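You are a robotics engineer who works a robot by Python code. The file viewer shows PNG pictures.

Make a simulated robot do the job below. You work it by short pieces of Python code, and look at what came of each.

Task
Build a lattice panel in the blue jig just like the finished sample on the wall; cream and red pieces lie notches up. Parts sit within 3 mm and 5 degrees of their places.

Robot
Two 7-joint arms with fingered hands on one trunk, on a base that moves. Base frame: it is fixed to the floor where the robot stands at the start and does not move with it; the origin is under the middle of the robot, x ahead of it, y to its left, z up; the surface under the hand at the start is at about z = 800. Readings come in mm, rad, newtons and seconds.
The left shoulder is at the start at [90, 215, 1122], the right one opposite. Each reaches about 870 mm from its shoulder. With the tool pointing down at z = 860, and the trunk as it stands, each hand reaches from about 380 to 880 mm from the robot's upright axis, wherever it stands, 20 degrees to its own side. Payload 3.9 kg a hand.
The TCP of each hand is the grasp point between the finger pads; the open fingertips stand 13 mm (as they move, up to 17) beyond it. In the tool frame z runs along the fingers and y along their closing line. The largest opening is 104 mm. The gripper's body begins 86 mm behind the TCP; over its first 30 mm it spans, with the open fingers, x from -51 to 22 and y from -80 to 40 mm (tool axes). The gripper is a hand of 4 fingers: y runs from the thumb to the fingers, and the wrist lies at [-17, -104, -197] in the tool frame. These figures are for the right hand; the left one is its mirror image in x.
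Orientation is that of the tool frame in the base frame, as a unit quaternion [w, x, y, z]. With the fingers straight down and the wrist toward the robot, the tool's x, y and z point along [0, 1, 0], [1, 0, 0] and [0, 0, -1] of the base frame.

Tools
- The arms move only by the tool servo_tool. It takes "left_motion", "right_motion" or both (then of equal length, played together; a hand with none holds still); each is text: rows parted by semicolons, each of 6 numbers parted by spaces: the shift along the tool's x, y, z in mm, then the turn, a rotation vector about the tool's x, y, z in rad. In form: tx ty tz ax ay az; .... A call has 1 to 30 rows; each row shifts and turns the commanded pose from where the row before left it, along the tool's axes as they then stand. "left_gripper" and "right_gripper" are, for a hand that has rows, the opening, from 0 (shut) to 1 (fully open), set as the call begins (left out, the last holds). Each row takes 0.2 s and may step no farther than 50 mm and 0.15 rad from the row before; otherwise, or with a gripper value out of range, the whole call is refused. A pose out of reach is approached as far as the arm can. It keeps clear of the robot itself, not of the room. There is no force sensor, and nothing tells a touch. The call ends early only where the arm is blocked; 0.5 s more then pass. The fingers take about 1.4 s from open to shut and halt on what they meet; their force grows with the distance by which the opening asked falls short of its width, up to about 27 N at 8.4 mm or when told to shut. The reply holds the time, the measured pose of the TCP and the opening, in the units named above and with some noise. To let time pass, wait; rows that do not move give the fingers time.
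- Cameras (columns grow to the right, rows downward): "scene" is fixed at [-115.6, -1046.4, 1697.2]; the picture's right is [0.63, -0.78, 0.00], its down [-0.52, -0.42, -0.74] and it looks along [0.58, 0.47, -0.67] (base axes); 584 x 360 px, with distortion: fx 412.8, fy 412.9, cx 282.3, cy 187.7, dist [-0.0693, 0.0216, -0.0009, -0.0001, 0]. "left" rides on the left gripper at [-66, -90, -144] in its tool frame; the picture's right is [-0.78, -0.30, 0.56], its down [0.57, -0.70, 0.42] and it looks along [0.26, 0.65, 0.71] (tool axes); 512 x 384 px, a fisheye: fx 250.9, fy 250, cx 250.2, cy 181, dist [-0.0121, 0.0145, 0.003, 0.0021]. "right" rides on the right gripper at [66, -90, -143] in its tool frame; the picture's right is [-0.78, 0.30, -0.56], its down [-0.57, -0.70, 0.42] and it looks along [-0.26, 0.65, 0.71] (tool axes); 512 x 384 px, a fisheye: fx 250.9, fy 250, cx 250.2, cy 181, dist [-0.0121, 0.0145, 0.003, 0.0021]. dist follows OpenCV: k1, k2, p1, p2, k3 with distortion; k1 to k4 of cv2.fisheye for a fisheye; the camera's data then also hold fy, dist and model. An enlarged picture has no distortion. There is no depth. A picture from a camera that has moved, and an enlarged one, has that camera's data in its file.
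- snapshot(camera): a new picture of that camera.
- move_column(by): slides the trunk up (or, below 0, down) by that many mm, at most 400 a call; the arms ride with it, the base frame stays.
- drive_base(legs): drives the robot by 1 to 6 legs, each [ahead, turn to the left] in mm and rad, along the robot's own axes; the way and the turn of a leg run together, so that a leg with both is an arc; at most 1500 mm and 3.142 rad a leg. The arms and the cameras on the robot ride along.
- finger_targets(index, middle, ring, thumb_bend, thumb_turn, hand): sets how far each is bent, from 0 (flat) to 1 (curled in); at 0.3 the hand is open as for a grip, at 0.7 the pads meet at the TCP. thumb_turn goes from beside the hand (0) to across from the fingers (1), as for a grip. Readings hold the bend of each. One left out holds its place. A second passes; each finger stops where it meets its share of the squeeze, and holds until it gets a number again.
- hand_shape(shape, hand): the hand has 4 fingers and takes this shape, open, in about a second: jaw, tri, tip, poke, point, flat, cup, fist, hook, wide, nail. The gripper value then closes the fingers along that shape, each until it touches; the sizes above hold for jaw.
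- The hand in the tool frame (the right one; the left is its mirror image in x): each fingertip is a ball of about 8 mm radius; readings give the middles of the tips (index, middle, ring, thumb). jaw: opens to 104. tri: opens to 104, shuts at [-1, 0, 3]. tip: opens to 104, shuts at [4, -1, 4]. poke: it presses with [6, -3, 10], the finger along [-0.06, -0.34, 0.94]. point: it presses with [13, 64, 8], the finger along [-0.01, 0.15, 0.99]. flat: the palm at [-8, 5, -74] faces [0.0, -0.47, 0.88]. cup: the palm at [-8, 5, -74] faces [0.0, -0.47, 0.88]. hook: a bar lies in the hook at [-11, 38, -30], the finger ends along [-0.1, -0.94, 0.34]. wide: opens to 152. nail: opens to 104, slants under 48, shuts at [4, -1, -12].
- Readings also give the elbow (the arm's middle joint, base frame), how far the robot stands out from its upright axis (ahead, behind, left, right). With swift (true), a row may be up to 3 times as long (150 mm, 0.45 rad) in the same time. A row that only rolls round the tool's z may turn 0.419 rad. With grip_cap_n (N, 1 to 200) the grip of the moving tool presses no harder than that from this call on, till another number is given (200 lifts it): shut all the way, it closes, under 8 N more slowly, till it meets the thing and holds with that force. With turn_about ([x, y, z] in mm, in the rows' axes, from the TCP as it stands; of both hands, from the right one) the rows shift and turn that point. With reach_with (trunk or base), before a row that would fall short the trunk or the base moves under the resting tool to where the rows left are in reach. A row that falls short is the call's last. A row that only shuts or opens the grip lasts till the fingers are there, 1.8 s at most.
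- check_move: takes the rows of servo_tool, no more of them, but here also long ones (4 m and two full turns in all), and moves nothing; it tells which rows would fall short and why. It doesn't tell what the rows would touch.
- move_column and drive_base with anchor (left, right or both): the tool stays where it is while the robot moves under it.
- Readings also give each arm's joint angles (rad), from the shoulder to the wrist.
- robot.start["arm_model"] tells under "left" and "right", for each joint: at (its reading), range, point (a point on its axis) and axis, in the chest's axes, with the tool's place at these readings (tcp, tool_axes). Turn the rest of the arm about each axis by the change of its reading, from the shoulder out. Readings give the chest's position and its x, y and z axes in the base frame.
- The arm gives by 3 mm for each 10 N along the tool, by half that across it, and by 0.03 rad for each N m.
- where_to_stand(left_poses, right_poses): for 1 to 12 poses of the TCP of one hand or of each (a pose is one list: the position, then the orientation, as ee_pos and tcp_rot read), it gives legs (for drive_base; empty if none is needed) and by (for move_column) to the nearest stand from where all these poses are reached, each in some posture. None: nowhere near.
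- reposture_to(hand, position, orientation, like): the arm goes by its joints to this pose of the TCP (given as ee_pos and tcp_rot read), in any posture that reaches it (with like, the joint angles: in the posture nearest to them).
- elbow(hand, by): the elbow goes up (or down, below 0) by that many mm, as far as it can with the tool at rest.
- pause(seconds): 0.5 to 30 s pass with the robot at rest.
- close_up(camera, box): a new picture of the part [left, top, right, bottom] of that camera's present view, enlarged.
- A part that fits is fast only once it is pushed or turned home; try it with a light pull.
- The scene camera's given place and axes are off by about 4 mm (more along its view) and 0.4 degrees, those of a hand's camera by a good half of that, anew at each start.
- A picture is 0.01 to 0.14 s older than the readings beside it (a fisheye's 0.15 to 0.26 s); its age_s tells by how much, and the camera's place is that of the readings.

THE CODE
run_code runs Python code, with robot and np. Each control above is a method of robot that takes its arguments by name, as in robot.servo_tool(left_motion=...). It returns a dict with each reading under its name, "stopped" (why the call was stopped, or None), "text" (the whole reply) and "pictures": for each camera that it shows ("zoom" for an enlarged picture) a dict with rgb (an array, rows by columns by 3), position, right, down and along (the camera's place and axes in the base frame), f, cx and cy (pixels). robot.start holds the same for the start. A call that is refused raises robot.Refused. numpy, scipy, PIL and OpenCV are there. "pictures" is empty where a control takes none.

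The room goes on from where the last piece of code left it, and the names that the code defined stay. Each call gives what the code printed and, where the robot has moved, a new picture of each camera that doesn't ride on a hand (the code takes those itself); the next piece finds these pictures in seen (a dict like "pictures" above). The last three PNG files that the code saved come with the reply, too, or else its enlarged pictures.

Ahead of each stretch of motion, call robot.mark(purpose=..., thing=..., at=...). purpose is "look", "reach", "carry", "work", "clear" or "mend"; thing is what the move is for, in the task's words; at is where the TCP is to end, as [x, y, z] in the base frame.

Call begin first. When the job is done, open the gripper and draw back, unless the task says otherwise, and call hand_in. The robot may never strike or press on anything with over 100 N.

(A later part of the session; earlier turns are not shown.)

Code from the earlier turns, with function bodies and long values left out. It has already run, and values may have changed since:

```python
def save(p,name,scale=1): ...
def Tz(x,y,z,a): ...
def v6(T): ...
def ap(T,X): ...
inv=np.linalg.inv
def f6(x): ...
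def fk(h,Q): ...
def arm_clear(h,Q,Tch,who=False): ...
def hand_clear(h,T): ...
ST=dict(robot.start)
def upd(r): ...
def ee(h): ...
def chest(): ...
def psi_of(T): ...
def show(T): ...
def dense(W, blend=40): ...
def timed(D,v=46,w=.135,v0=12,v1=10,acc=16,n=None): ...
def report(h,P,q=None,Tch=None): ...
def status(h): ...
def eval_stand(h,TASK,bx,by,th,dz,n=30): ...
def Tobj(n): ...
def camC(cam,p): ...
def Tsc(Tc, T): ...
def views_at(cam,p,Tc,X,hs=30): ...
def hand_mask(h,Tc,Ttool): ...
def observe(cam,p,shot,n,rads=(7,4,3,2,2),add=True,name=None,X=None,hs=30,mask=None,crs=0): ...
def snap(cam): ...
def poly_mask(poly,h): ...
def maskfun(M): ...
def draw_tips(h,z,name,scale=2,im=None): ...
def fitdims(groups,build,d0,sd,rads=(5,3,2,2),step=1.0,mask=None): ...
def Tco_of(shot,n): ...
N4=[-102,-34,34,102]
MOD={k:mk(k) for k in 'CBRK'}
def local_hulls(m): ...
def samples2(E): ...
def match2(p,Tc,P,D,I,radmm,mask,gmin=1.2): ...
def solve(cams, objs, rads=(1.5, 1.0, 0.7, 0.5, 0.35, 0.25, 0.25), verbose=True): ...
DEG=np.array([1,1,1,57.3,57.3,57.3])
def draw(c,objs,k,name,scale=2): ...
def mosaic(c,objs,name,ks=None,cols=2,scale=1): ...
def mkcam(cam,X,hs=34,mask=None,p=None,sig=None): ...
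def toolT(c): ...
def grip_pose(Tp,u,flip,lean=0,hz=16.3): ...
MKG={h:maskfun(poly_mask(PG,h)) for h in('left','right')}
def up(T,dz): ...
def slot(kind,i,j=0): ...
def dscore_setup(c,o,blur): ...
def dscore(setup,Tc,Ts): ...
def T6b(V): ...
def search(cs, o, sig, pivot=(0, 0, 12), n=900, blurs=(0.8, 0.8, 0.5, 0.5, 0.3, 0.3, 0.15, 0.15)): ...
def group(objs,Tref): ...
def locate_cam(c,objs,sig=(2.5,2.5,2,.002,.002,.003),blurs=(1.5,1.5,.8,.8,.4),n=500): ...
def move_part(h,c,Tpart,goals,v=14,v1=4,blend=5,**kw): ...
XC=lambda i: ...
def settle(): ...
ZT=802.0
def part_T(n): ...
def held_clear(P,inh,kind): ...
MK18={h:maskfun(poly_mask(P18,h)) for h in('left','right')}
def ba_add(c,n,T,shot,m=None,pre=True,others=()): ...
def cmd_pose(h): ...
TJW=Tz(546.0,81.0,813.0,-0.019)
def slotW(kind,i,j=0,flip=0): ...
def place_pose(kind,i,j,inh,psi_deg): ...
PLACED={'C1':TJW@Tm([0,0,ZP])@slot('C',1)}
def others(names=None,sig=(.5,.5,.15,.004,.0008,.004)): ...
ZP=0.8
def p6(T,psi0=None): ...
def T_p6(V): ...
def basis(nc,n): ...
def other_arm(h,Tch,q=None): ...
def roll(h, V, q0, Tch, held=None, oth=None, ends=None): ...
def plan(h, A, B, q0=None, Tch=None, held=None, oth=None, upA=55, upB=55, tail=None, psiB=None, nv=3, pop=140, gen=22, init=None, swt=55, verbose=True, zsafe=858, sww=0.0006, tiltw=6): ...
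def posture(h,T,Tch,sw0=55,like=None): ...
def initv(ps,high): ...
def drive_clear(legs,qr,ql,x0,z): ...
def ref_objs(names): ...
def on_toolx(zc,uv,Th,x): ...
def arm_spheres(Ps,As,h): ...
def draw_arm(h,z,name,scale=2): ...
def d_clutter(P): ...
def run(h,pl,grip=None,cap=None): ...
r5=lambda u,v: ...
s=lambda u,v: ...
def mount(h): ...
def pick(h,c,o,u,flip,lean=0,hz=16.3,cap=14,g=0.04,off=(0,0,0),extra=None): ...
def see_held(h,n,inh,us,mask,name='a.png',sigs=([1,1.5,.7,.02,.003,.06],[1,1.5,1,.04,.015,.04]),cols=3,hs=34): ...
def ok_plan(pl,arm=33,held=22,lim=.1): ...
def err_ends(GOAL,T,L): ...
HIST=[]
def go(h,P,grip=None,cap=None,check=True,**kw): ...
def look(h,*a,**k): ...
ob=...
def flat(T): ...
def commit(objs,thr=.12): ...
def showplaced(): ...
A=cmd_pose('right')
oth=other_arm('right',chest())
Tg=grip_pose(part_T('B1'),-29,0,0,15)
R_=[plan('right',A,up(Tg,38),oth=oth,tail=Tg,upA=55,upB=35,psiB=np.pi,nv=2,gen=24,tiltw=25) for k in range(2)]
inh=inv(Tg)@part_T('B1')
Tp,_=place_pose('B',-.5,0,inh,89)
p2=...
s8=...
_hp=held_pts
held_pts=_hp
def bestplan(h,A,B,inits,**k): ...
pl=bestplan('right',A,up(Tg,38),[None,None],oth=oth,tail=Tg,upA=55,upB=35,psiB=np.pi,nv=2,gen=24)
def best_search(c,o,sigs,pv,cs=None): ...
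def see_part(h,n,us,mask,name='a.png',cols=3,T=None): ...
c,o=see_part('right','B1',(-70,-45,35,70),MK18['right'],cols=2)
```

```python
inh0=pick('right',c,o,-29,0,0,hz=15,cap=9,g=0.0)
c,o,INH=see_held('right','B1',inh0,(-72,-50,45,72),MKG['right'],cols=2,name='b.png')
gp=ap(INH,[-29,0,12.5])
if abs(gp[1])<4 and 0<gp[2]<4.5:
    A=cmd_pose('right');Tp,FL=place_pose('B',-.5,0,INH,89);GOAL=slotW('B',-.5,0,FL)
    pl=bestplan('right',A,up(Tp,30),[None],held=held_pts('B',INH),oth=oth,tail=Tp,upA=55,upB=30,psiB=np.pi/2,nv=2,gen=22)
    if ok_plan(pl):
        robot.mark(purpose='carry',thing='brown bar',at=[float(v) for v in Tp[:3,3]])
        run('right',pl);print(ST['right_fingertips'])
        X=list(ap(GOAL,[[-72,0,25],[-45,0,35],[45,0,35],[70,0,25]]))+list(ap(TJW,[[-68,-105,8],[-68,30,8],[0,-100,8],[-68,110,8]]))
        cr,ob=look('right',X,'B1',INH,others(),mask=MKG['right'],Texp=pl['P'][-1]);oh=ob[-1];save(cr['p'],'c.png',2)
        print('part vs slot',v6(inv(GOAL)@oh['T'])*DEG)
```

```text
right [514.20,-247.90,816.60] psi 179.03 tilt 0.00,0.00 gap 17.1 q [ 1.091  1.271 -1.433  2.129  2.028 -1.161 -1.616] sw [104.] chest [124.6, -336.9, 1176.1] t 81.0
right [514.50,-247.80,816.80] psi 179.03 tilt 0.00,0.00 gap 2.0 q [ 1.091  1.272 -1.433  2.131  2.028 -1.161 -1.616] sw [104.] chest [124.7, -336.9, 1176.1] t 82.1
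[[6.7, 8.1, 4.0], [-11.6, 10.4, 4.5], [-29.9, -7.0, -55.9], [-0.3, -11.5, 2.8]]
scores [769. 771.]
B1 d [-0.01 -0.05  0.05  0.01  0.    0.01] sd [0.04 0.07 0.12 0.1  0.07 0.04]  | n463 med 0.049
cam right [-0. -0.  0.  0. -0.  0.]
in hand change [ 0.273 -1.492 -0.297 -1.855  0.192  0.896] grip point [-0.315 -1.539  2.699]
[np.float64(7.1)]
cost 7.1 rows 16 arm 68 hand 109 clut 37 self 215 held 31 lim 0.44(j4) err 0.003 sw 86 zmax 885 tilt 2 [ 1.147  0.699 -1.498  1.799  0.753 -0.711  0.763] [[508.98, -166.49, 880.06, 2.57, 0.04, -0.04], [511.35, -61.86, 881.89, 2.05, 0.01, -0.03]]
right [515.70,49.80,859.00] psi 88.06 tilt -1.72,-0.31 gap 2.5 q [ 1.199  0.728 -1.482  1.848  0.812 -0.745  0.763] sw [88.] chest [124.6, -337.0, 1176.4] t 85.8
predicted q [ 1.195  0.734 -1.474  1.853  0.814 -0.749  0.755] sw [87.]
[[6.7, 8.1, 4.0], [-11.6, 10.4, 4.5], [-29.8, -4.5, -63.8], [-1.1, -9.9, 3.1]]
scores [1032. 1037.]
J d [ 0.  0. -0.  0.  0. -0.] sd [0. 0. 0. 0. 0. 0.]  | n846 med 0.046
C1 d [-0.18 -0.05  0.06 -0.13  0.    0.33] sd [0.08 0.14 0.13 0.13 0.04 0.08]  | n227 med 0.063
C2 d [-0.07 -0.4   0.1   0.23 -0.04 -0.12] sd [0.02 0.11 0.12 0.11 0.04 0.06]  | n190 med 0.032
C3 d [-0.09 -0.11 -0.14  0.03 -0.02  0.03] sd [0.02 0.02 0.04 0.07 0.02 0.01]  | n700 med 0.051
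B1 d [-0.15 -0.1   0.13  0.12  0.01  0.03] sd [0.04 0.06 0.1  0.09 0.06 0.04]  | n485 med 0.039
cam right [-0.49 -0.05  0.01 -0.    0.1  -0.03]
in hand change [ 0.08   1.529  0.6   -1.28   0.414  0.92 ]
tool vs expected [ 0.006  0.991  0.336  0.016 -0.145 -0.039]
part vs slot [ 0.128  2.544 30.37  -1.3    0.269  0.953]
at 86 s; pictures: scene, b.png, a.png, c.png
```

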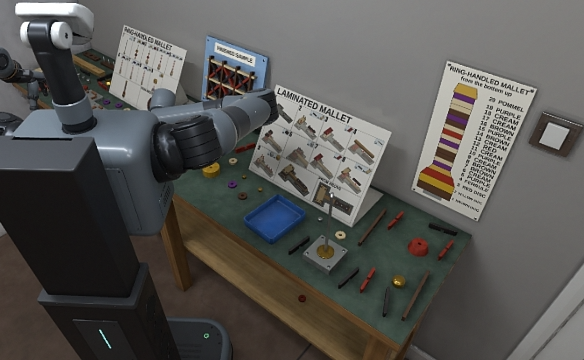

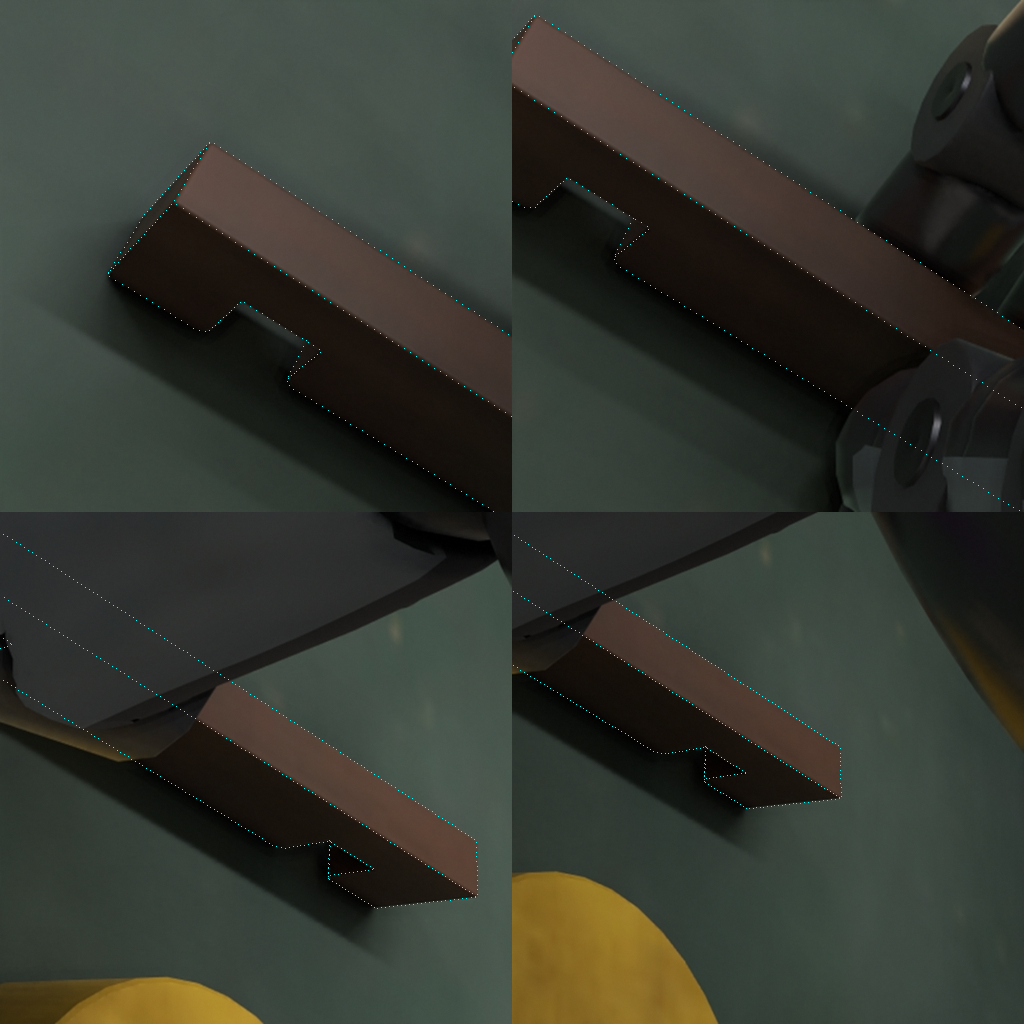

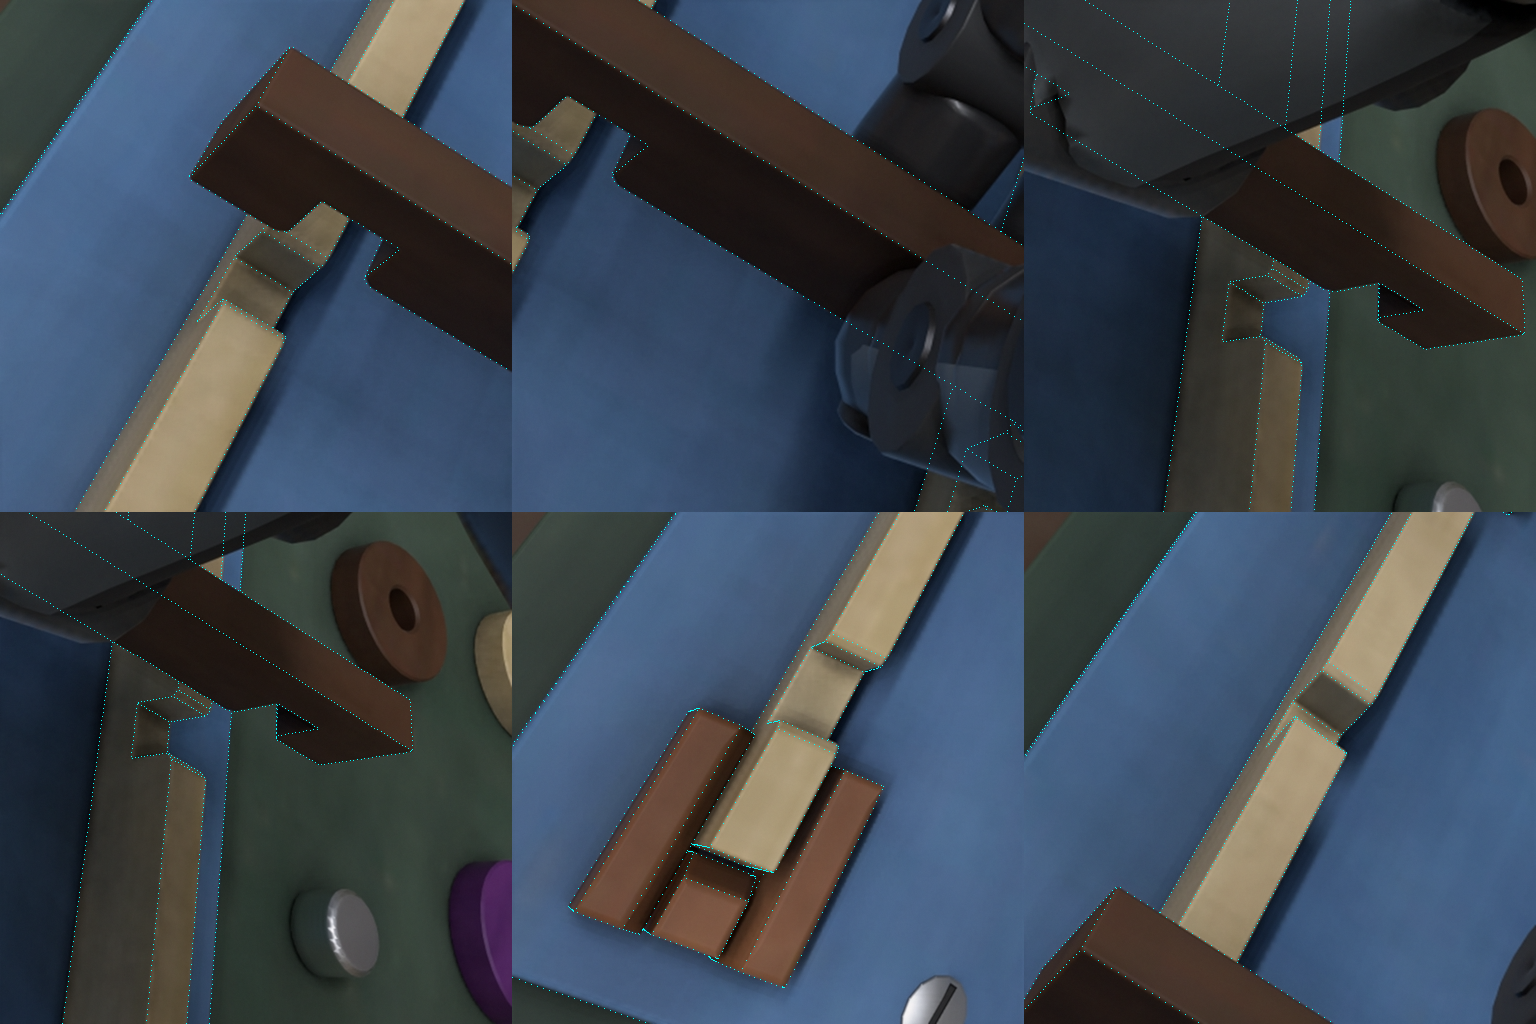

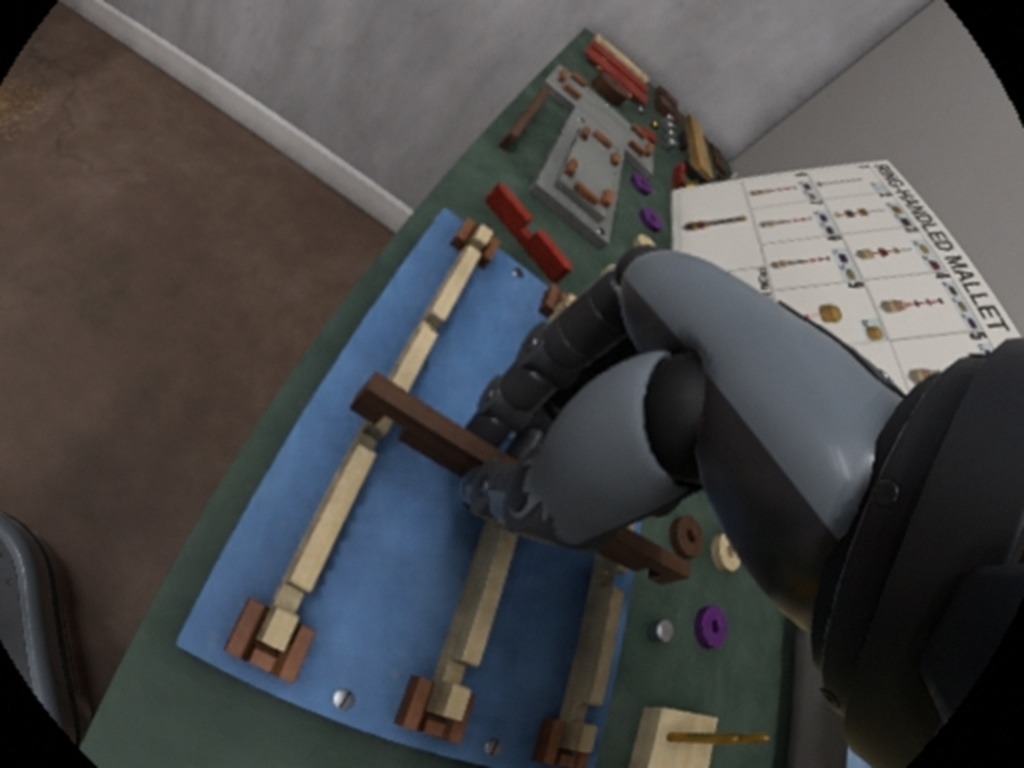

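```python
commit(ob,.15);showplaced()
def brown_goal(i,FL):
    N=[]
    for n in('C3','C2','C1'):
        L=inv(TJW)@PLACED[n];c=ap(L,[[u,0,0] for u in N4]);N.append(c[np.argmin(np.abs(c[:,1]-68*i))][:2])
    N=np.array(N);dx=N[:,0]-[-68,0,68];k,b=np.polyfit([-68,0,68],N[:,1],1);res=N[:,1]-k*np.array([-68,0,68])-b
    print('notches',N.round(2).tolist());return TJW@Tz((dx.max()+dx.min())/2,b+(res.max()+res.min())/2,ZP,k+np.pi*FL)
def step(h,n,goals,X,mask,GOAL,L,v=8,v1=4,blend=1.5,name=None,verbose=False,**k):
    global cr,ob,oh,INH
    INH,Texp=move_part(h,cr,oh['T'],goals,v=v,v1=v1,blend=blend);settle()
    cr,ob=look(h,X,n,INH,others(),mask=mask,Texp=Texp,name=name,verbose=verbose,**k);oh=ob[-1]
    d=err_ends(GOAL,oh['T'],L);print('part vs slot',v6(inv(GOAL)@oh['T'])*DEG,'ends',d.round(2).tolist());return d
GOAL=brown_goal(-.5,FL)
X=list(ap(GOAL,[[-72,0,15],[-45,0,20],[45,0,20],[70,0,15]]))+list(ap(TJW,[[-68,-105,8],[0,-100,8],[-68,30,8],[-68,110,8]]))
d=step('right','B1',[up(GOAL,19),up(GOAL,12)],X,MKG['right'],GOAL,68,name='a.png',verbose=True)
```

```text
C1 [68.05 -0.18] 90.33; C2 [ 0.41 -0.01] -89.96; C3 [-68.39  -0.04] -90.05; 
notches [[-68.43, -34.04], [0.44, -34.01], [68.25, -34.18]]
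right [514.50,47.90,839.20] psi 87.14 tilt -2.88,-0.39 gap 2.5 q [ 1.141  0.717 -1.487  1.833  0.717 -0.724  0.798] sw [86.] chest [124.6, -336.8, 1176.4] t 87.4
scores [901. 897.]
J d [-0.  0. -0.  0.  0.  0.] sd [0. 0. 0. 0. 0. 0.]  | n841 med 0.042
C1 d [-0.05 -0.07  0.07 -0.06 -0.01 -0.2 ] sd [0.09 0.15 0.13 0.13 0.04 0.07]  | n157 med 0.034
C2 d [ 0.05  0.01  0.11  0.24 -0.09 -0.04] sd [0.02 0.11 0.11 0.11 0.04 0.06]  | n184 med 0.041
C3 d [-0.02 -0.03 -0.15 -0.01  0.01  0.01] sd [0.02 0.02 0.04 0.07 0.02 0.01]  | n696 med 0.040
B1 d [-0.02 -0.04  0.02  0.06 -0.06 -0.02] sd [0.04 0.06 0.11 0.1  0.06 0.04]  | n419 med 0.036
cam right [-0.33  0.04  0.01  0.01  0.07 -0.03]
in hand change [ 0.004 -0.096 -0.104  0.226 -0.423 -0.583]
tool vs expected [ 0.086 -0.326  0.156  0.205  0.155 -0.209]
part vs slot [-0.129 -0.35  11.645  0.024 -0.274 -0.367] ends [[-0.13, 0.09, 11.32], [-0.13, -0.79, 11.97]]
at 88 s; pictures: scene, a.png
```

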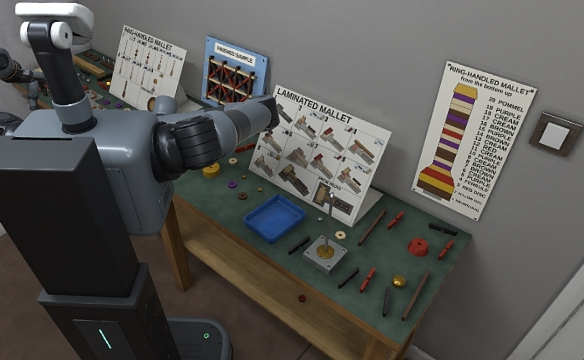

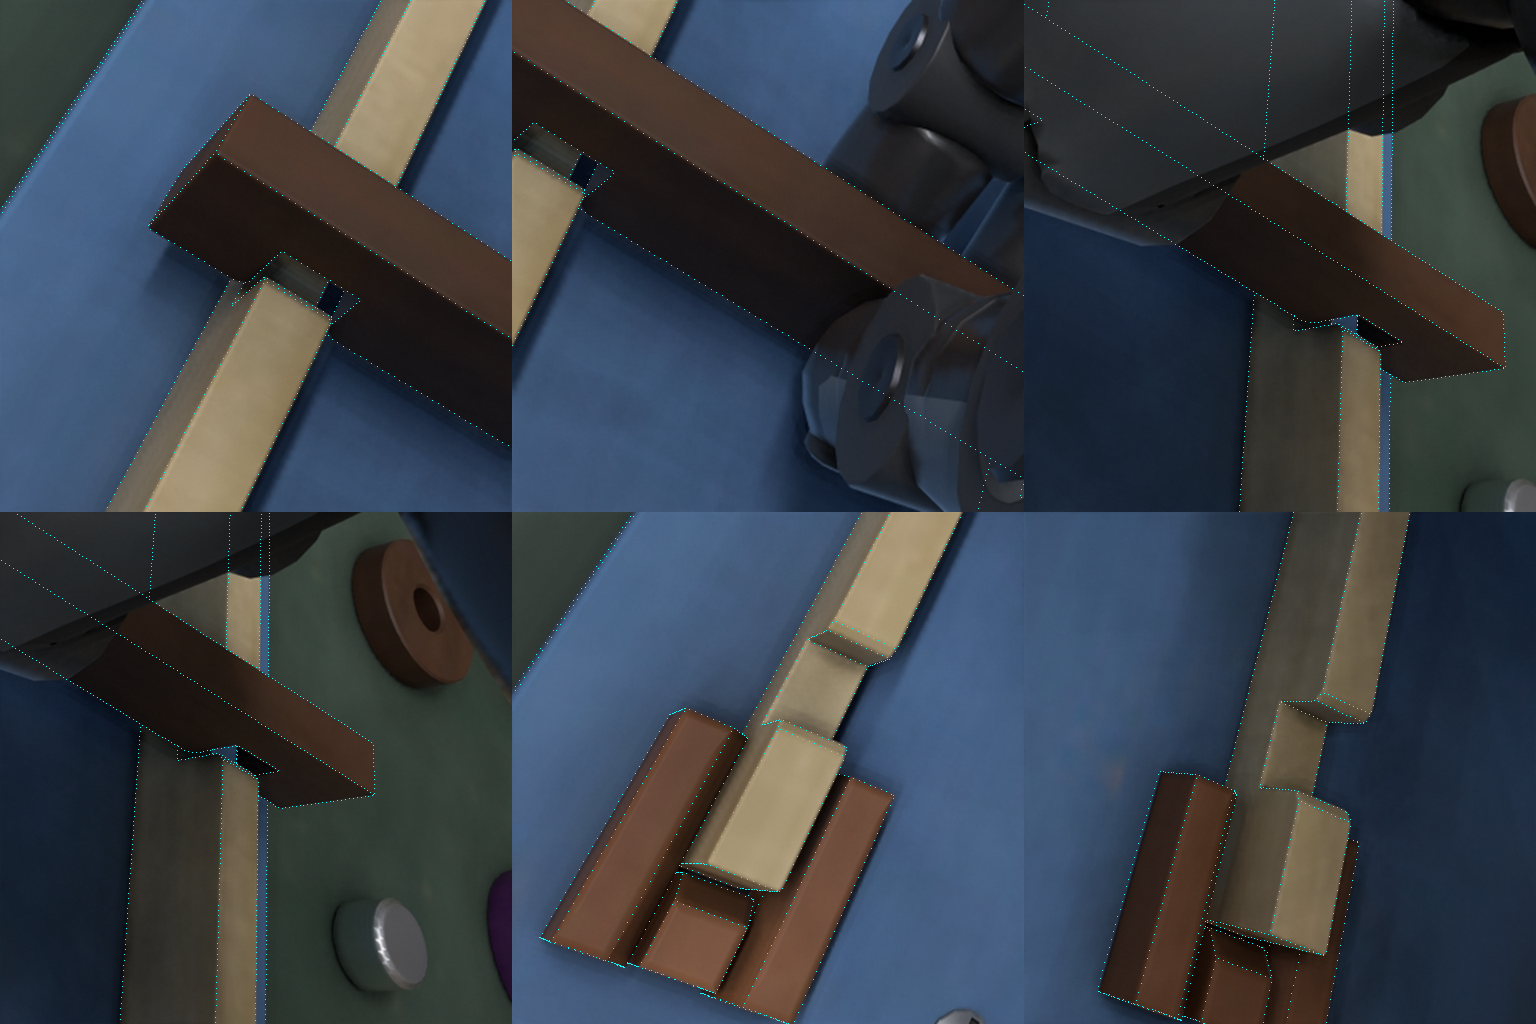

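```python
def release(h,n,thing,GOAL,X,mask,g=0.18,name='a.png'):
    global cr,ob
    robot.mark(purpose='clear',thing=thing,at=[float(v) for v in up(toolT(cr),60)[:3,3]])
    upd(robot.servo_tool(**{h+'_motion':'0 0 0 0 0 0',h+'_gripper':g}));print(ST[h+'_fingertips'])
    PLACED[n]=GOAL.copy();oo=others();oo[-1]['sig']=[.8,.8,.8,.04,.01,.012]
    cr,ob=look(h,X,None,None,oo,mask=mask,name=name);commit(ob);showplaced()
d=step('right','B1',[up(GOAL,9.5),up(GOAL,0.2)],X,MKG['right'],GOAL,68,v=5,v1=3,blend=1)
if d[:,2].max()<1.5:release('right','B1','brown bar',GOAL,X,MK18['right'])
```

```text
right [514.40,46.90,830.20] psi 87.26 tilt -2.88,-0.39 gap 3.8 q [ 1.124  0.703 -1.492  1.812  0.698 -0.71   0.798] sw [85.] chest [124.4, -336.9, 1176.4] t 89.2
scores [558. 718.]
in hand change [-0.238 -0.764  1.068 -0.011 -0.171  0.121]
tool vs expected [ 0.294  0.129  0.168 -0.242  0.014  0.272]
part vs slot [-0.538 -0.7    1.091  0.232 -0.149 -0.15 ] ends [[-0.54, -0.52, 0.91], [-0.54, -0.88, 1.27]]
[[8.6, 17.0, 3.9], [-10.5, 17.3, 4.0], [-29.4, -7.3, -55.1], [-1.3, -18.4, 2.6]]
J d [-0.  0. -0.  0.  0.  0.] sd [0. 0. 0. 0. 0. 0.]  | n800 med 0.040
C1 d [-0.4   0.17  0.05 -0.18 -0.01 -0.13] sd [0.09 0.16 0.12 0.13 0.04 0.08]  | n181 med 0.044
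C2 d [ 0.56 -0.41  0.1   0.28 -0.06 -0.08] sd [0.02 0.12 0.1  0.12 0.04 0.07]  | n173 med 0.037
C3 d [ 0.46  0.71 -0.16 -0.09 -0.01 -0.05] sd [0.02 0.02 0.04 0.07 0.02 0.01]  | n701 med 0.034
B1 d [ 0.37 -0.16  0.25 -0.09  0.13  0.17] sd [0.04 0.07 0.13 0.12 0.08 0.05]  | n294 med 0.029
cam right [0.12 0.75 0.27 0.09 0.   0.06]
C1 [68.05 -0.18] 90.33; C2 [ 0.   -0.56] -90.05; C3 [-67.69  -0.5 ] -90.1; B1 [  0.37 -34.21] 0.11;
at 91 s; pictures: scene, a.png
```

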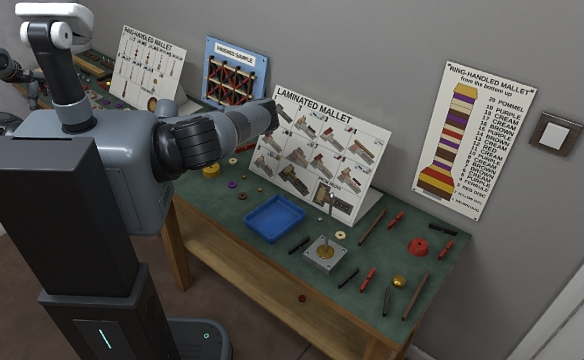

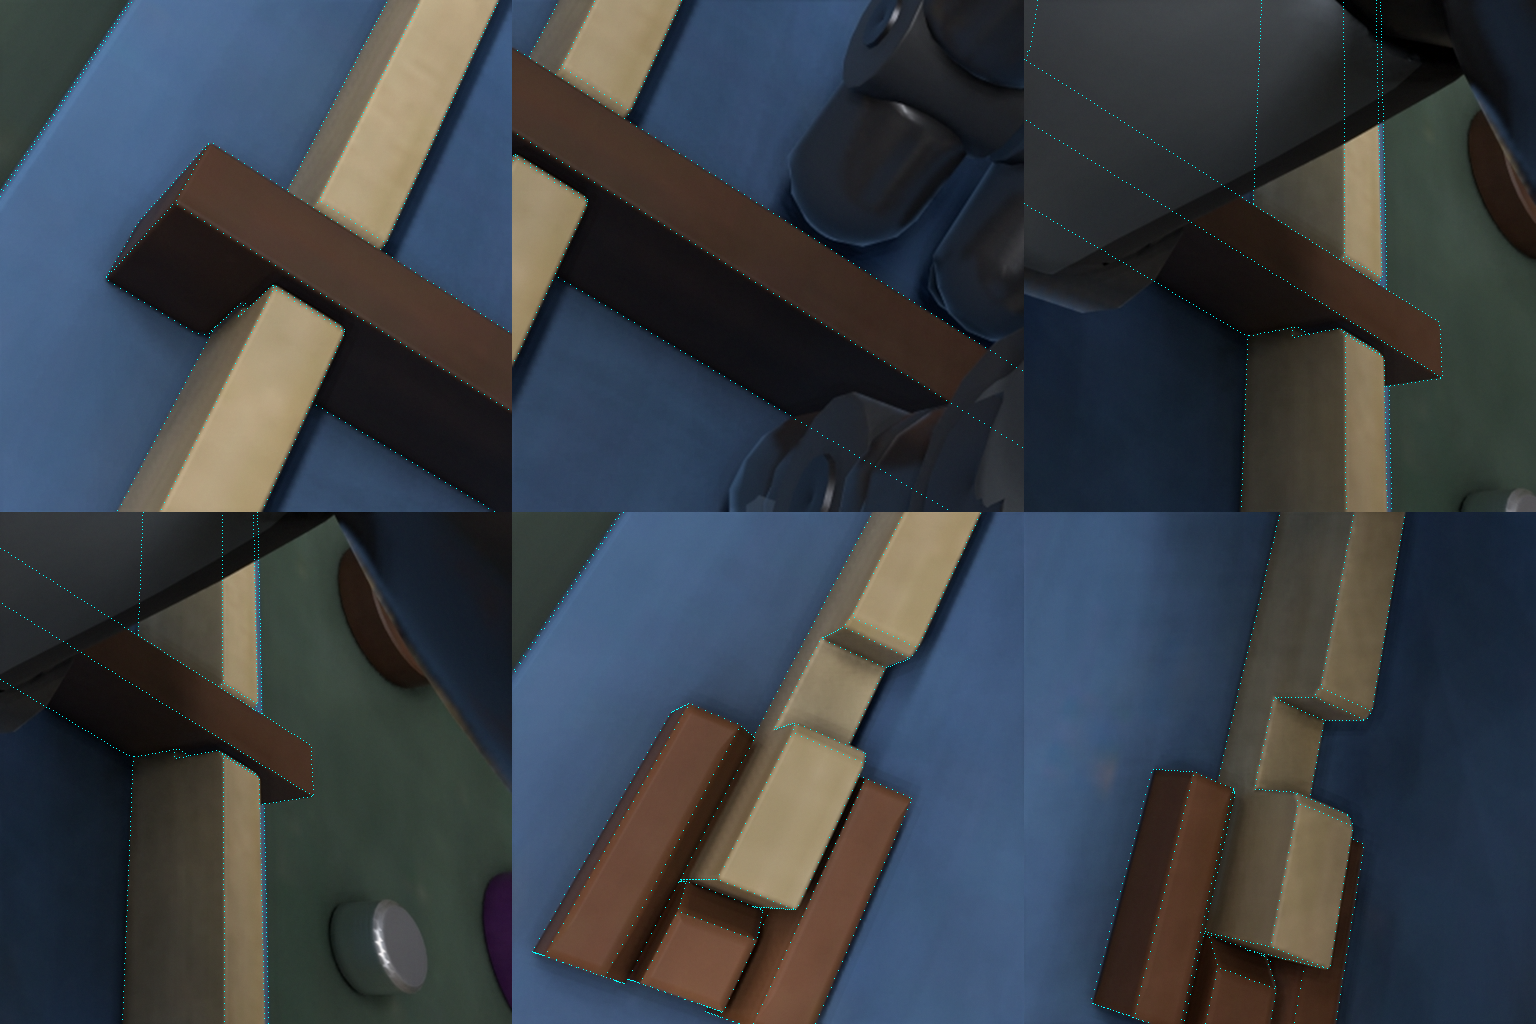

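```python
def reach(h,n,thing,u,fl,inits,lean=0,hz=15,psiB=None,grip=None,hov=38,extra=None,nv=3,upB=40,upA=55,gen=24,force=False,**k):
    global pl,Tg
    A=cmd_pose(h);Tg=grip_pose(part_T(n),u,fl,lean,hz)
    if extra is not None:Tg=Tg@extra
    print(show(Tg),hand_clear(h,Tg))
    pl=bestplan(h,A,up(Tg,hov),inits,oth=other_arm(h,chest()),tail=Tg,upA=upA,upB=upB,psiB=psi_of(Tg) if psiB is None else psiB,nv=nv,gen=gen,**k)
    if ok_plan(pl):
        robot.mark(purpose='reach',thing=thing,at=[float(v) for v in Tg[:3,3]]);run(h,pl,grip);return True
    print('plan not good',pl['o']['arm'].round(),pl['o']['hand'].round(),pl['o']['lim'].round(2));return False
IN90=[[620,-220,930,1.5,0,0],[655,-450,940,1.6,0.2,0],[630,-660,930,1.6,0,0]]
if reach('right','B2','second brown bar',-42,0,[IN90,IN90],swt=68):
    c,o=see_part('right','B2',(-72,-45,35,70),MK18['right'],cols=2);save(c['p'],'b.png',2)
    print(v6(inv(grip_pose(o['T'],-42,0,0,15))@toolT(c))*DEG,o['ok'])
```

```text
[656.01,-744.06,816.84] psi 92.37 tilt 0.00,0.00 (10, 'rsign')
[np.float64(46.3), np.float64(46.0)]
cost 46.0 rows 30 arm 65 hand 10 clut 67 self 214 lim -0.01(j3) err 0.012 sw 111 zmax 1180 tilt 26 [ 2.152  2.52  -2.579  1.331  2.231 -1.36  -1.916] [[659.03, -167.82, 986.9, 1.92, 0.47, -0.45], [685.3, -434.03, 1212.26, 0.63, 0.51, -0.13], [745.03, -716.24, 1160.83, 1.02, -0.17, 0.59]]
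plan not good [ 75.  86.  96. 106. 116. 128. 140. 154. 163. 172. 184. 189. 196. 201. 198. 196. 183. 167. 151. 137. 125. 114. 105.  95.  86.  77.  69.  65.  66.  71.  80.  91. 103.
 112. 115. 107. 101.  97.  93.  89.  83.  78.  67.] [151. 155. 159. 163. 167. 171. 176. 183. 193. 184. 174. 164. 154. 137. 123. 111. 109. 112. 115. 107.  95.  85.  76.  68.  62.  58.  57.  54.  43.  39.  37.  36.  34.
  33.  31.  29.  27.  26.  23.  20.  16.  13.  10.] [ 1.05  1.02  0.99  0.96  0.92  0.88  0.83  0.77  0.7   0.63  0.54  0.46  0.37  0.31  0.26  0.25  0.27  0.32  0.39  0.43  0.37  0.27  0.2   0.16  0.16  0.17  0.2   0.22
  0.23  0.21  0.18  0.14  0.1   0.07  0.05  0.03  0.03  0.03  0.03  0.03  0.04  0.04 -0.01]
at 91 s; pictures: scene
```

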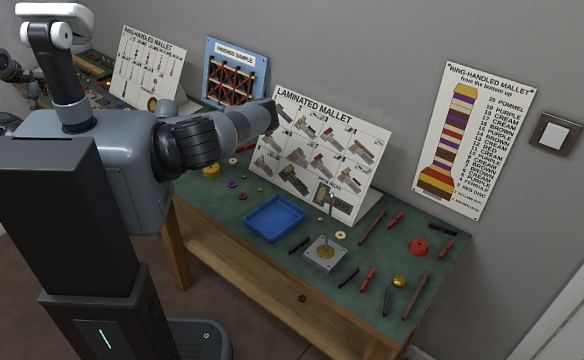

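```python
A=cmd_pose('right');oth=other_arm('right',chest());Tg=grip_pose(part_T('B2'),-42,0,0,15)
INA=[[620,-140,1000,.7,0.5,0.4],[640,-420,965,.6,.5,.3],[630,-660,960,1.0,.2,0]]
INB=[[600,-150,930,.9,0.2,0.0],[680,-420,960,.6,.3,0],[640,-660,960,1.1,.1,0]]
INC=[[560,-150,1000,1.2,0.4,0.3],[650,-420,950,1.2,.6,0],[630,-660,940,1.4,.3,0]]
for ini in(INA,INB,INC):p_=bestplan('right',A,up(Tg,38),[ini],oth=oth,tail=Tg,upA=55,upB=40,psiB=psi_of(Tg),gen=24,swt=65)
for sw0 in(55,65):
    q0=posture('right',A,chest(),sw0);print(sw0,q0,fk('right',q0)[2][0,3,2]+chest()[2,3],ST['right_elbow'])
    p_=bestplan('right',A,up(Tg,38),[IN90],q0=q0,oth=oth,tail=Tg,upA=55,upB=40,psiB=psi_of(Tg),gen=20,swt=65)
```

```text
[np.float64(46.0)]
cost 46.0 rows 30 arm 61 hand 10 clut 67 self 214 lim -0.01(j3) err 0.017 sw 110 zmax 1186 tilt 22 [ 2.154  2.522 -2.577  1.332  2.227 -1.362 -1.915] [[631.64, -126.78, 981.86, 1.89, 0.37, -0.27], [674.1, -375.19, 1202.34, 0.52, 0.4, -0.38], [751.62, -685.16, 1190.75, 0.85, 0.05, 0.67]]
[np.float64(46.1)]
cost 46.1 rows 29 arm 62 hand 10 clut 67 self 214 lim -0.01(j3) err 0.015 sw 111 zmax 1153 tilt 26 [ 2.15   2.517 -2.58   1.331  2.234 -1.359 -1.918] [[626.83, -63.43, 870.52, 2.2, 0.02, -0.24], [646.85, -358.26, 1177.98, 0.85, 0.7, -0.2], [748.96, -700.0, 1153.02, 0.97, -0.07, 0.59]]
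[np.float64(44.4)]
cost 44.4 rows 29 arm 49 hand 10 clut 52 self 212 lim 0.00(j3) err 0.022 sw 108 zmax 1059 tilt 30 [ 2.174  2.545 -2.565  1.335  2.193 -1.378 -1.901] [[608.79, -38.78, 871.03, 2.51, 0.12, -0.77], [667.58, -307.21, 1002.89, 2.1, 0.3, -0.01], [689.4, -603.24, 1106.69, 1.68, 0.47, 0.47]]
55 [ 0.74   0.529 -1.056  1.788  0.633 -0.979  0.416] 1000.3759267534015 [598.2, -401.1, 1100.6]
[np.float64(13.4)]
cost 13.4 rows 23 arm 45 hand 10 clut 67 self 194 lim 0.26(j4) err 0.028 sw 76 zmax 980 tilt 4 [-0.728  0.961  0.776  1.448  1.822 -1.617 -1.682] [[590.94, -200.74, 983.07, 1.73, 0.05, 0.08], [635.4, -400.57, 981.98, 1.92, 0.04, 0.07], [648.27, -580.64, 938.06, 1.8, 0.02, 0.04]]
65 [ 0.838  0.598 -1.169  1.798  0.667 -0.904  0.517] 1027.098918470556 [598.2, -401.1, 1100.6]
[np.float64(19.9)]
cost 19.9 rows 23 arm 43 hand 10 clut 41 self 202 lim 0.19(j4) err 0.025 sw 167 zmax 925 tilt 10 [ 0.265  1.965 -1.809  1.343  0.341  1.191  0.382] [[677.66, -211.47, 912.49, 1.34, -0.23, -0.18], [652.93, -374.1, 917.13, 1.5, -0.09, -0.18], [662.81, -650.42, 933.08, 2.1, -0.03, -0.02]]
at 91 s; pictures: scene
```

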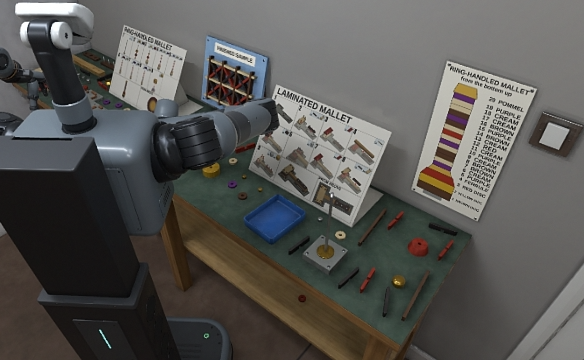

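```python
go('right',timed(dense([A,up(A,55)]),v=25,v0=8,v1=10))
A=cmd_pose('right');q0=posture('right',A,chest(),53);ze=ap(chest(),fk('right',q0)[2][0,3]);print(ze,ST['right_elbow'],arm_clear('right',q0[None],chest(),True))
robot.mark(purpose='reach',thing='second brown bar',at=[float(v) for v in Tg[:3,3]])
r=upd(robot.elbow(hand='right',by=float(ze[2]-ST['right_elbow'][2])));status('right');HIST.append(dict(k='reset',h='right'))
IN90=[[590,-200,983,1.7,0.05,0.05],[635,-400,980,1.9,0.05,0.05],[648,-580,938,1.8,0,0]]
if reach('right','B2','second brown bar',-42,0,[IN90,IN90],swt=68,upA=10):
    c,o=see_part('right','B2',(-72,-45,35,70),MK18['right'],cols=2);save(c['p'],'b.png',2)
    print(v6(inv(grip_pose(o['T'],-42,0,0,15))@toolT(c))*DEG,o['ok'])
```

```text
right [516.40,48.00,882.90] psi 87.25 tilt -3.21,-0.15 gap 16.4 q [ 1.225  0.775 -1.459  1.909  0.819 -0.761  0.792] sw [88.] chest [125.0, -336.6, 1174.6] t 92.4
[ 556.04  -411.973 1010.201] [609.0, -404.9, 1133.5] (array([87.201]), ['bench'])
right [516.00,48.50,882.40] psi 87.25 tilt -3.21,-0.04 gap 16.4 q [ 0.773  0.532 -0.969  1.871  0.689 -1.107  0.412] sw [54.] chest [125.0, -336.6, 1176.5] t 93.6
[656.01,-744.06,816.84] psi 92.37 tilt 0.00,0.00 (10, 'rsign')
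[np.float64(12.8), np.float64(12.8)]
cost 12.8 rows 22 arm 44 hand 10 clut 67 self 200 lim 0.29(j4) err 0.028 sw 77 zmax 968 tilt 6 [-0.732  0.963  0.775  1.448  1.826 -1.614 -1.684] [[589.05, -174.88, 961.09, 1.97, 0.12, -0.04], [628.69, -372.14, 975.97, 2.11, 0.09, 0.01], [643.43, -558.75, 936.56, 1.88, 0.03, 0.01]]
right [655.60,-744.60,854.80] psi 92.41 tilt 0.11,0.12 gap 16.5 q [-0.735  0.946  0.883  1.51   1.81  -1.707 -1.613] sw [72.] chest [125.3, -336.9, 1176.6] t 98.4
predicted q [-0.783  0.981  0.862  1.505  1.865 -1.66  -1.627] sw [76.]
scores [628. 628. 628.]
B2 d [ 0.19  0.25  0.4  -0.08  0.05  0.06] sd [0.99 1.   0.91 0.05 0.05 0.07]  | n483 med 0.048
cam right [-0.07  0.05  0.06  0.07  0.12 -0.02]
B2 [ 698.609 -742.864  802.142   -0.002    0.001    0.041] moved [ 0.608 -0.561  0.299 -0.122  0.066  0.008]
[ -0.639   0.893 -39.415  -0.045  -0.084  -0.147] True
at 99 s; pictures: scene, a.png, b.png
```

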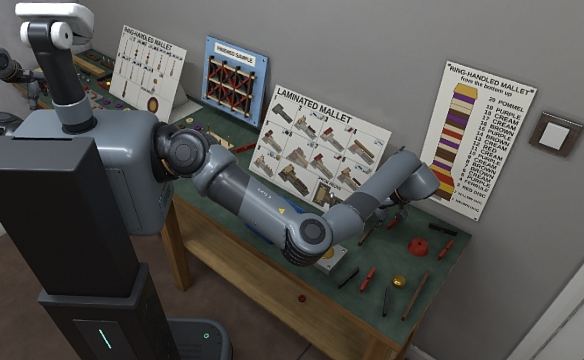

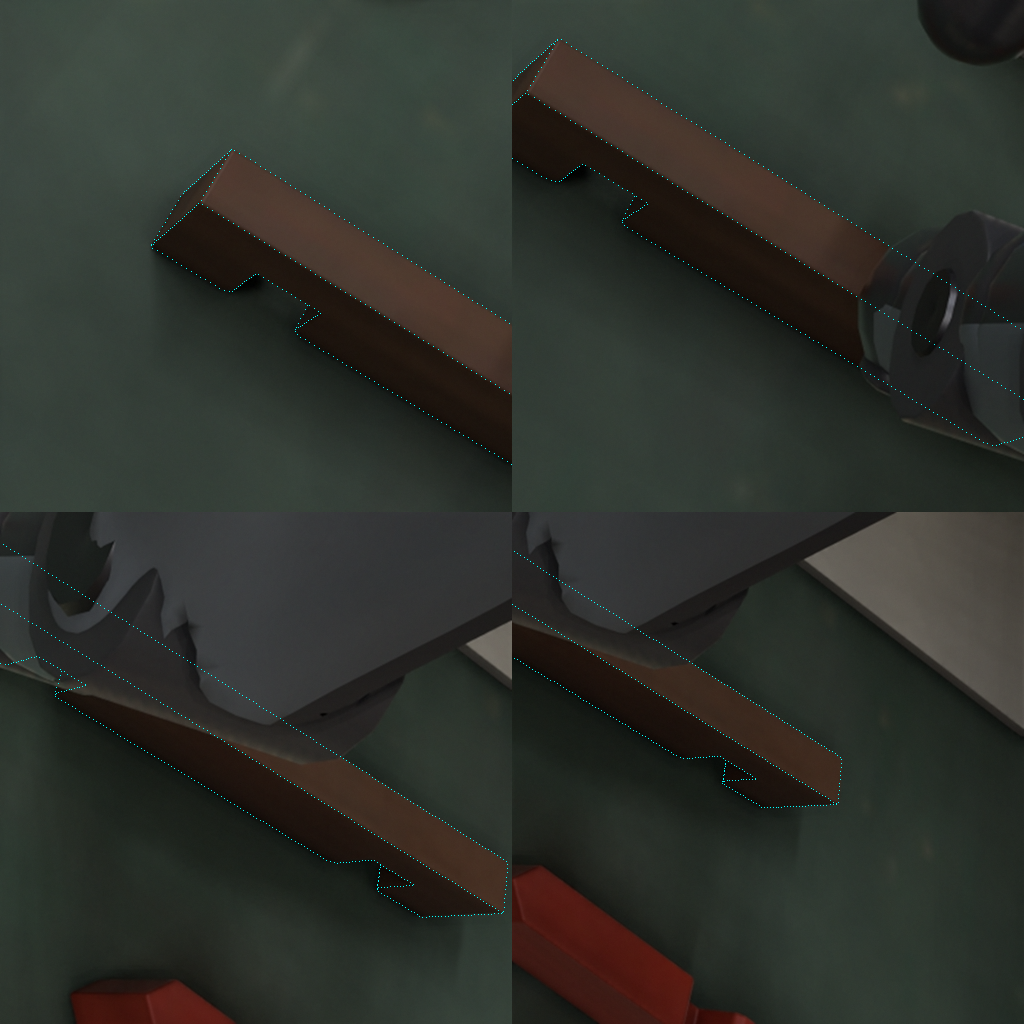

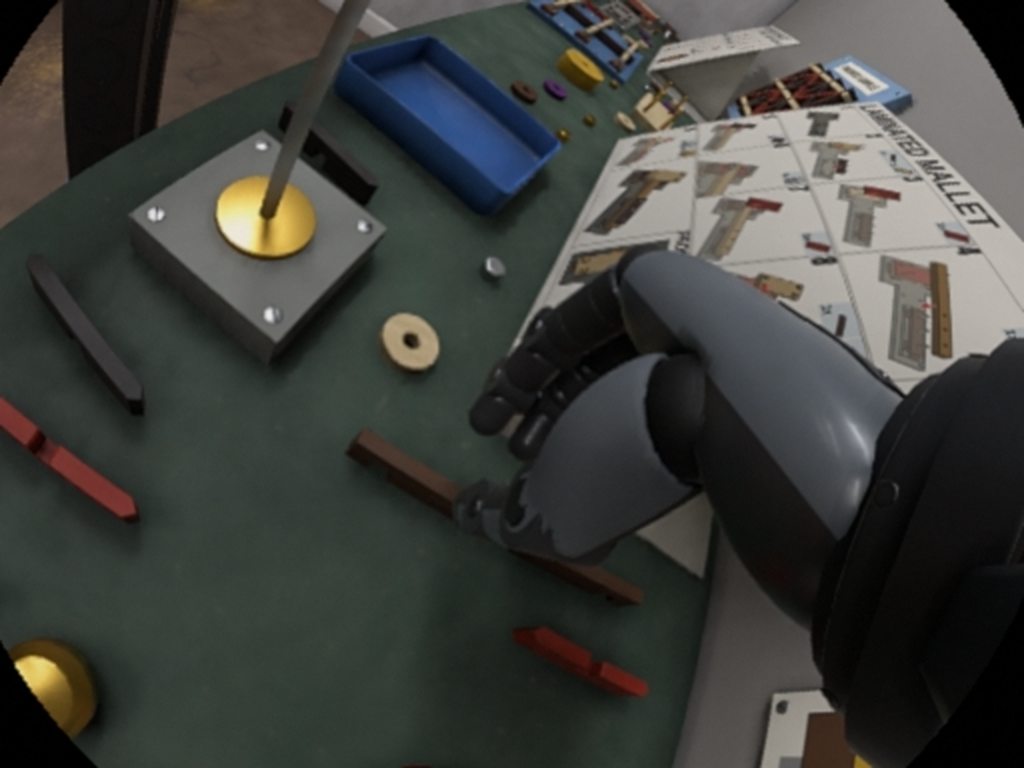

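```python
def descent_ok(h,c,o,u,fl,lean=0,hz=15,extra=None,m=25):
    Tg=grip_pose(o['T'],u,fl,lean,hz)
    if extra is not None:Tg=Tg@extra
    Q=report(h,timed(dense([toolT(c),Tg])));return o['ok'] and arm_clear(h,Q,chest()).min()>m
def carry(h,n,thing,kind,i,j,psi,inits,hov=30,upA=55,upB=35,nv=3,gen=24,swt=52,sww=.003,**k):
    global pl,Tp,FL,GOAL
    A=cmd_pose(h);Tp,FL=place_pose(kind,i,j,INH,psi);GOAL=slotW(kind,i,j,FL);print(show(Tp))
    pl=bestplan(h,A,up(Tp,hov),inits,held=held_pts(kind,INH),oth=other_arm(h,chest()),tail=Tp,upA=upA,upB=upB,psiB=np.radians(psi),nv=nv,gen=gen,swt=swt,sww=sww,**k)
    if ok_plan(pl):
        robot.mark(purpose='carry',thing=thing,at=[float(v) for v in Tp[:3,3]]);run(h,pl);print(ST[h+'_fingertips']);return True
    print('plan not good',pl['o']['arm'].round(),pl['o']['held'].round(),pl['o']['hand'].round(),pl['o']['lim'].round(2));return False
if descent_ok('right',c,o,-42,0):
    inh0=pick('right',c,o,-42,0,0,hz=15,cap=9,g=0.0)
    c,o,INH=see_held('right','B2',inh0,(-72,-55,40,72),MKG['right'],cols=2,name='b.png')
    A=cmd_pose('right');Tp,FL=place_pose('B',.5,0,INH,89)
    OUT90=[[610,-700,945,1.6,0,0],[620,-400,970,1.8,0.05,0.05],[570,-150,960,1.7,0.05,0]]
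    OUTb=[[620,-700,945,1.0,0,0],[640,-420,970,1.0,0.2,0.05],[570,-150,960,1.3,0.05,0]]
    OUTc=[[620,-720,945,2.1,0,0],[610,-420,960,2.3,0.05,0.05],[570,-150,960,1.9,0.05,0]]
    pl=bestplan('right',A,up(Tp,30),[OUT90,OUTb,OUTc],held=held_pts('B',INH),oth=oth,tail=Tp,upA=55,upB=35,psiB=np.pi/2,gen=24,swt=52,sww=.003);print(ok_plan(pl),pl['o']['held'].round(),pl['o']['arm'].round())
```

```text
right rows 3 ik True arm clear 50 rod hand (11, 'rsign') lim 0.32 q [-0.689  0.926  0.802  1.452  1.768 -1.659 -1.672] swivel [72.]
right [655.80,-745.40,815.60] psi 92.41 tilt 0.11,0.12 gap 16.5 q [-0.698  0.93   0.794  1.456  1.777 -1.649 -1.676] sw [73.] chest [125.4, -336.9, 1176.4] t 100.0
right [655.70,-745.40,815.90] psi 92.41 tilt 0.23,0.00 gap 5.0 q [-0.698  0.929  0.796  1.457  1.775 -1.649 -1.676] sw [73.] chest [125.2, -336.9, 1176.4] t 101.5
[[8.3, 10.1, 4.0], [-11.2, 10.1, 3.1], [-30.3, -7.2, -59.8], [0.2, -9.5, 2.0]]
scores [639. 644.]
B2 d [-0.2  -0.22  0.48  0.34  0.24  0.18] sd [0.06 0.07 0.13 0.1  0.07 0.04]  | n505 med 0.038
cam right [-0.  0.  0. -0. -0.  0.]
in hand change [ 0.624  0.551  1.407 -2.033  0.528  0.23 ] grip point [-0.74   0.833  0.711]
[np.float64(17.5), np.float64(55.8), np.float64(17.3)]
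cost 17.3 rows 27 arm 45 hand 11 clut 67 self 176 held 30 lim 0.23(j1) err 0.029 sw 58 zmax 997 tilt 11 [ 0.916  0.351 -1.133  1.52   0.702 -0.933  0.416] [[587.84, -743.37, 1029.04, 1.41, -0.27, -0.28], [613.09, -437.67, 965.65, 2.21, -0.08, -0.07], [568.94, -174.63, 940.42, 2.08, -0.06, 0.02]]
True [43. 43. 43. 43. 45. 47. 47. 47. 47. 47. 43. 36. 30. 30. 35. 37. 37. 35. 34. 33. 33. 33. 35. 56. 80. 58. 52. 60. 42. 38. 50. 70. 90. 91. 83. 77. 73. 70. 68. 65. 61. 58.
 55.] [ 51.  53.  55.  58.  62.  67.  73.  82.  92. 103. 112. 118. 116. 106.  94.  84.  82.  71.  61.  53.  48.  45.  47.  58.  61.  45.  46.  67.  98. 127. 124. 126. 122.
 119. 118. 116. 115. 113. 111. 105.  95.  85.  75.]
at 101 s; pictures: scene, b.png
```

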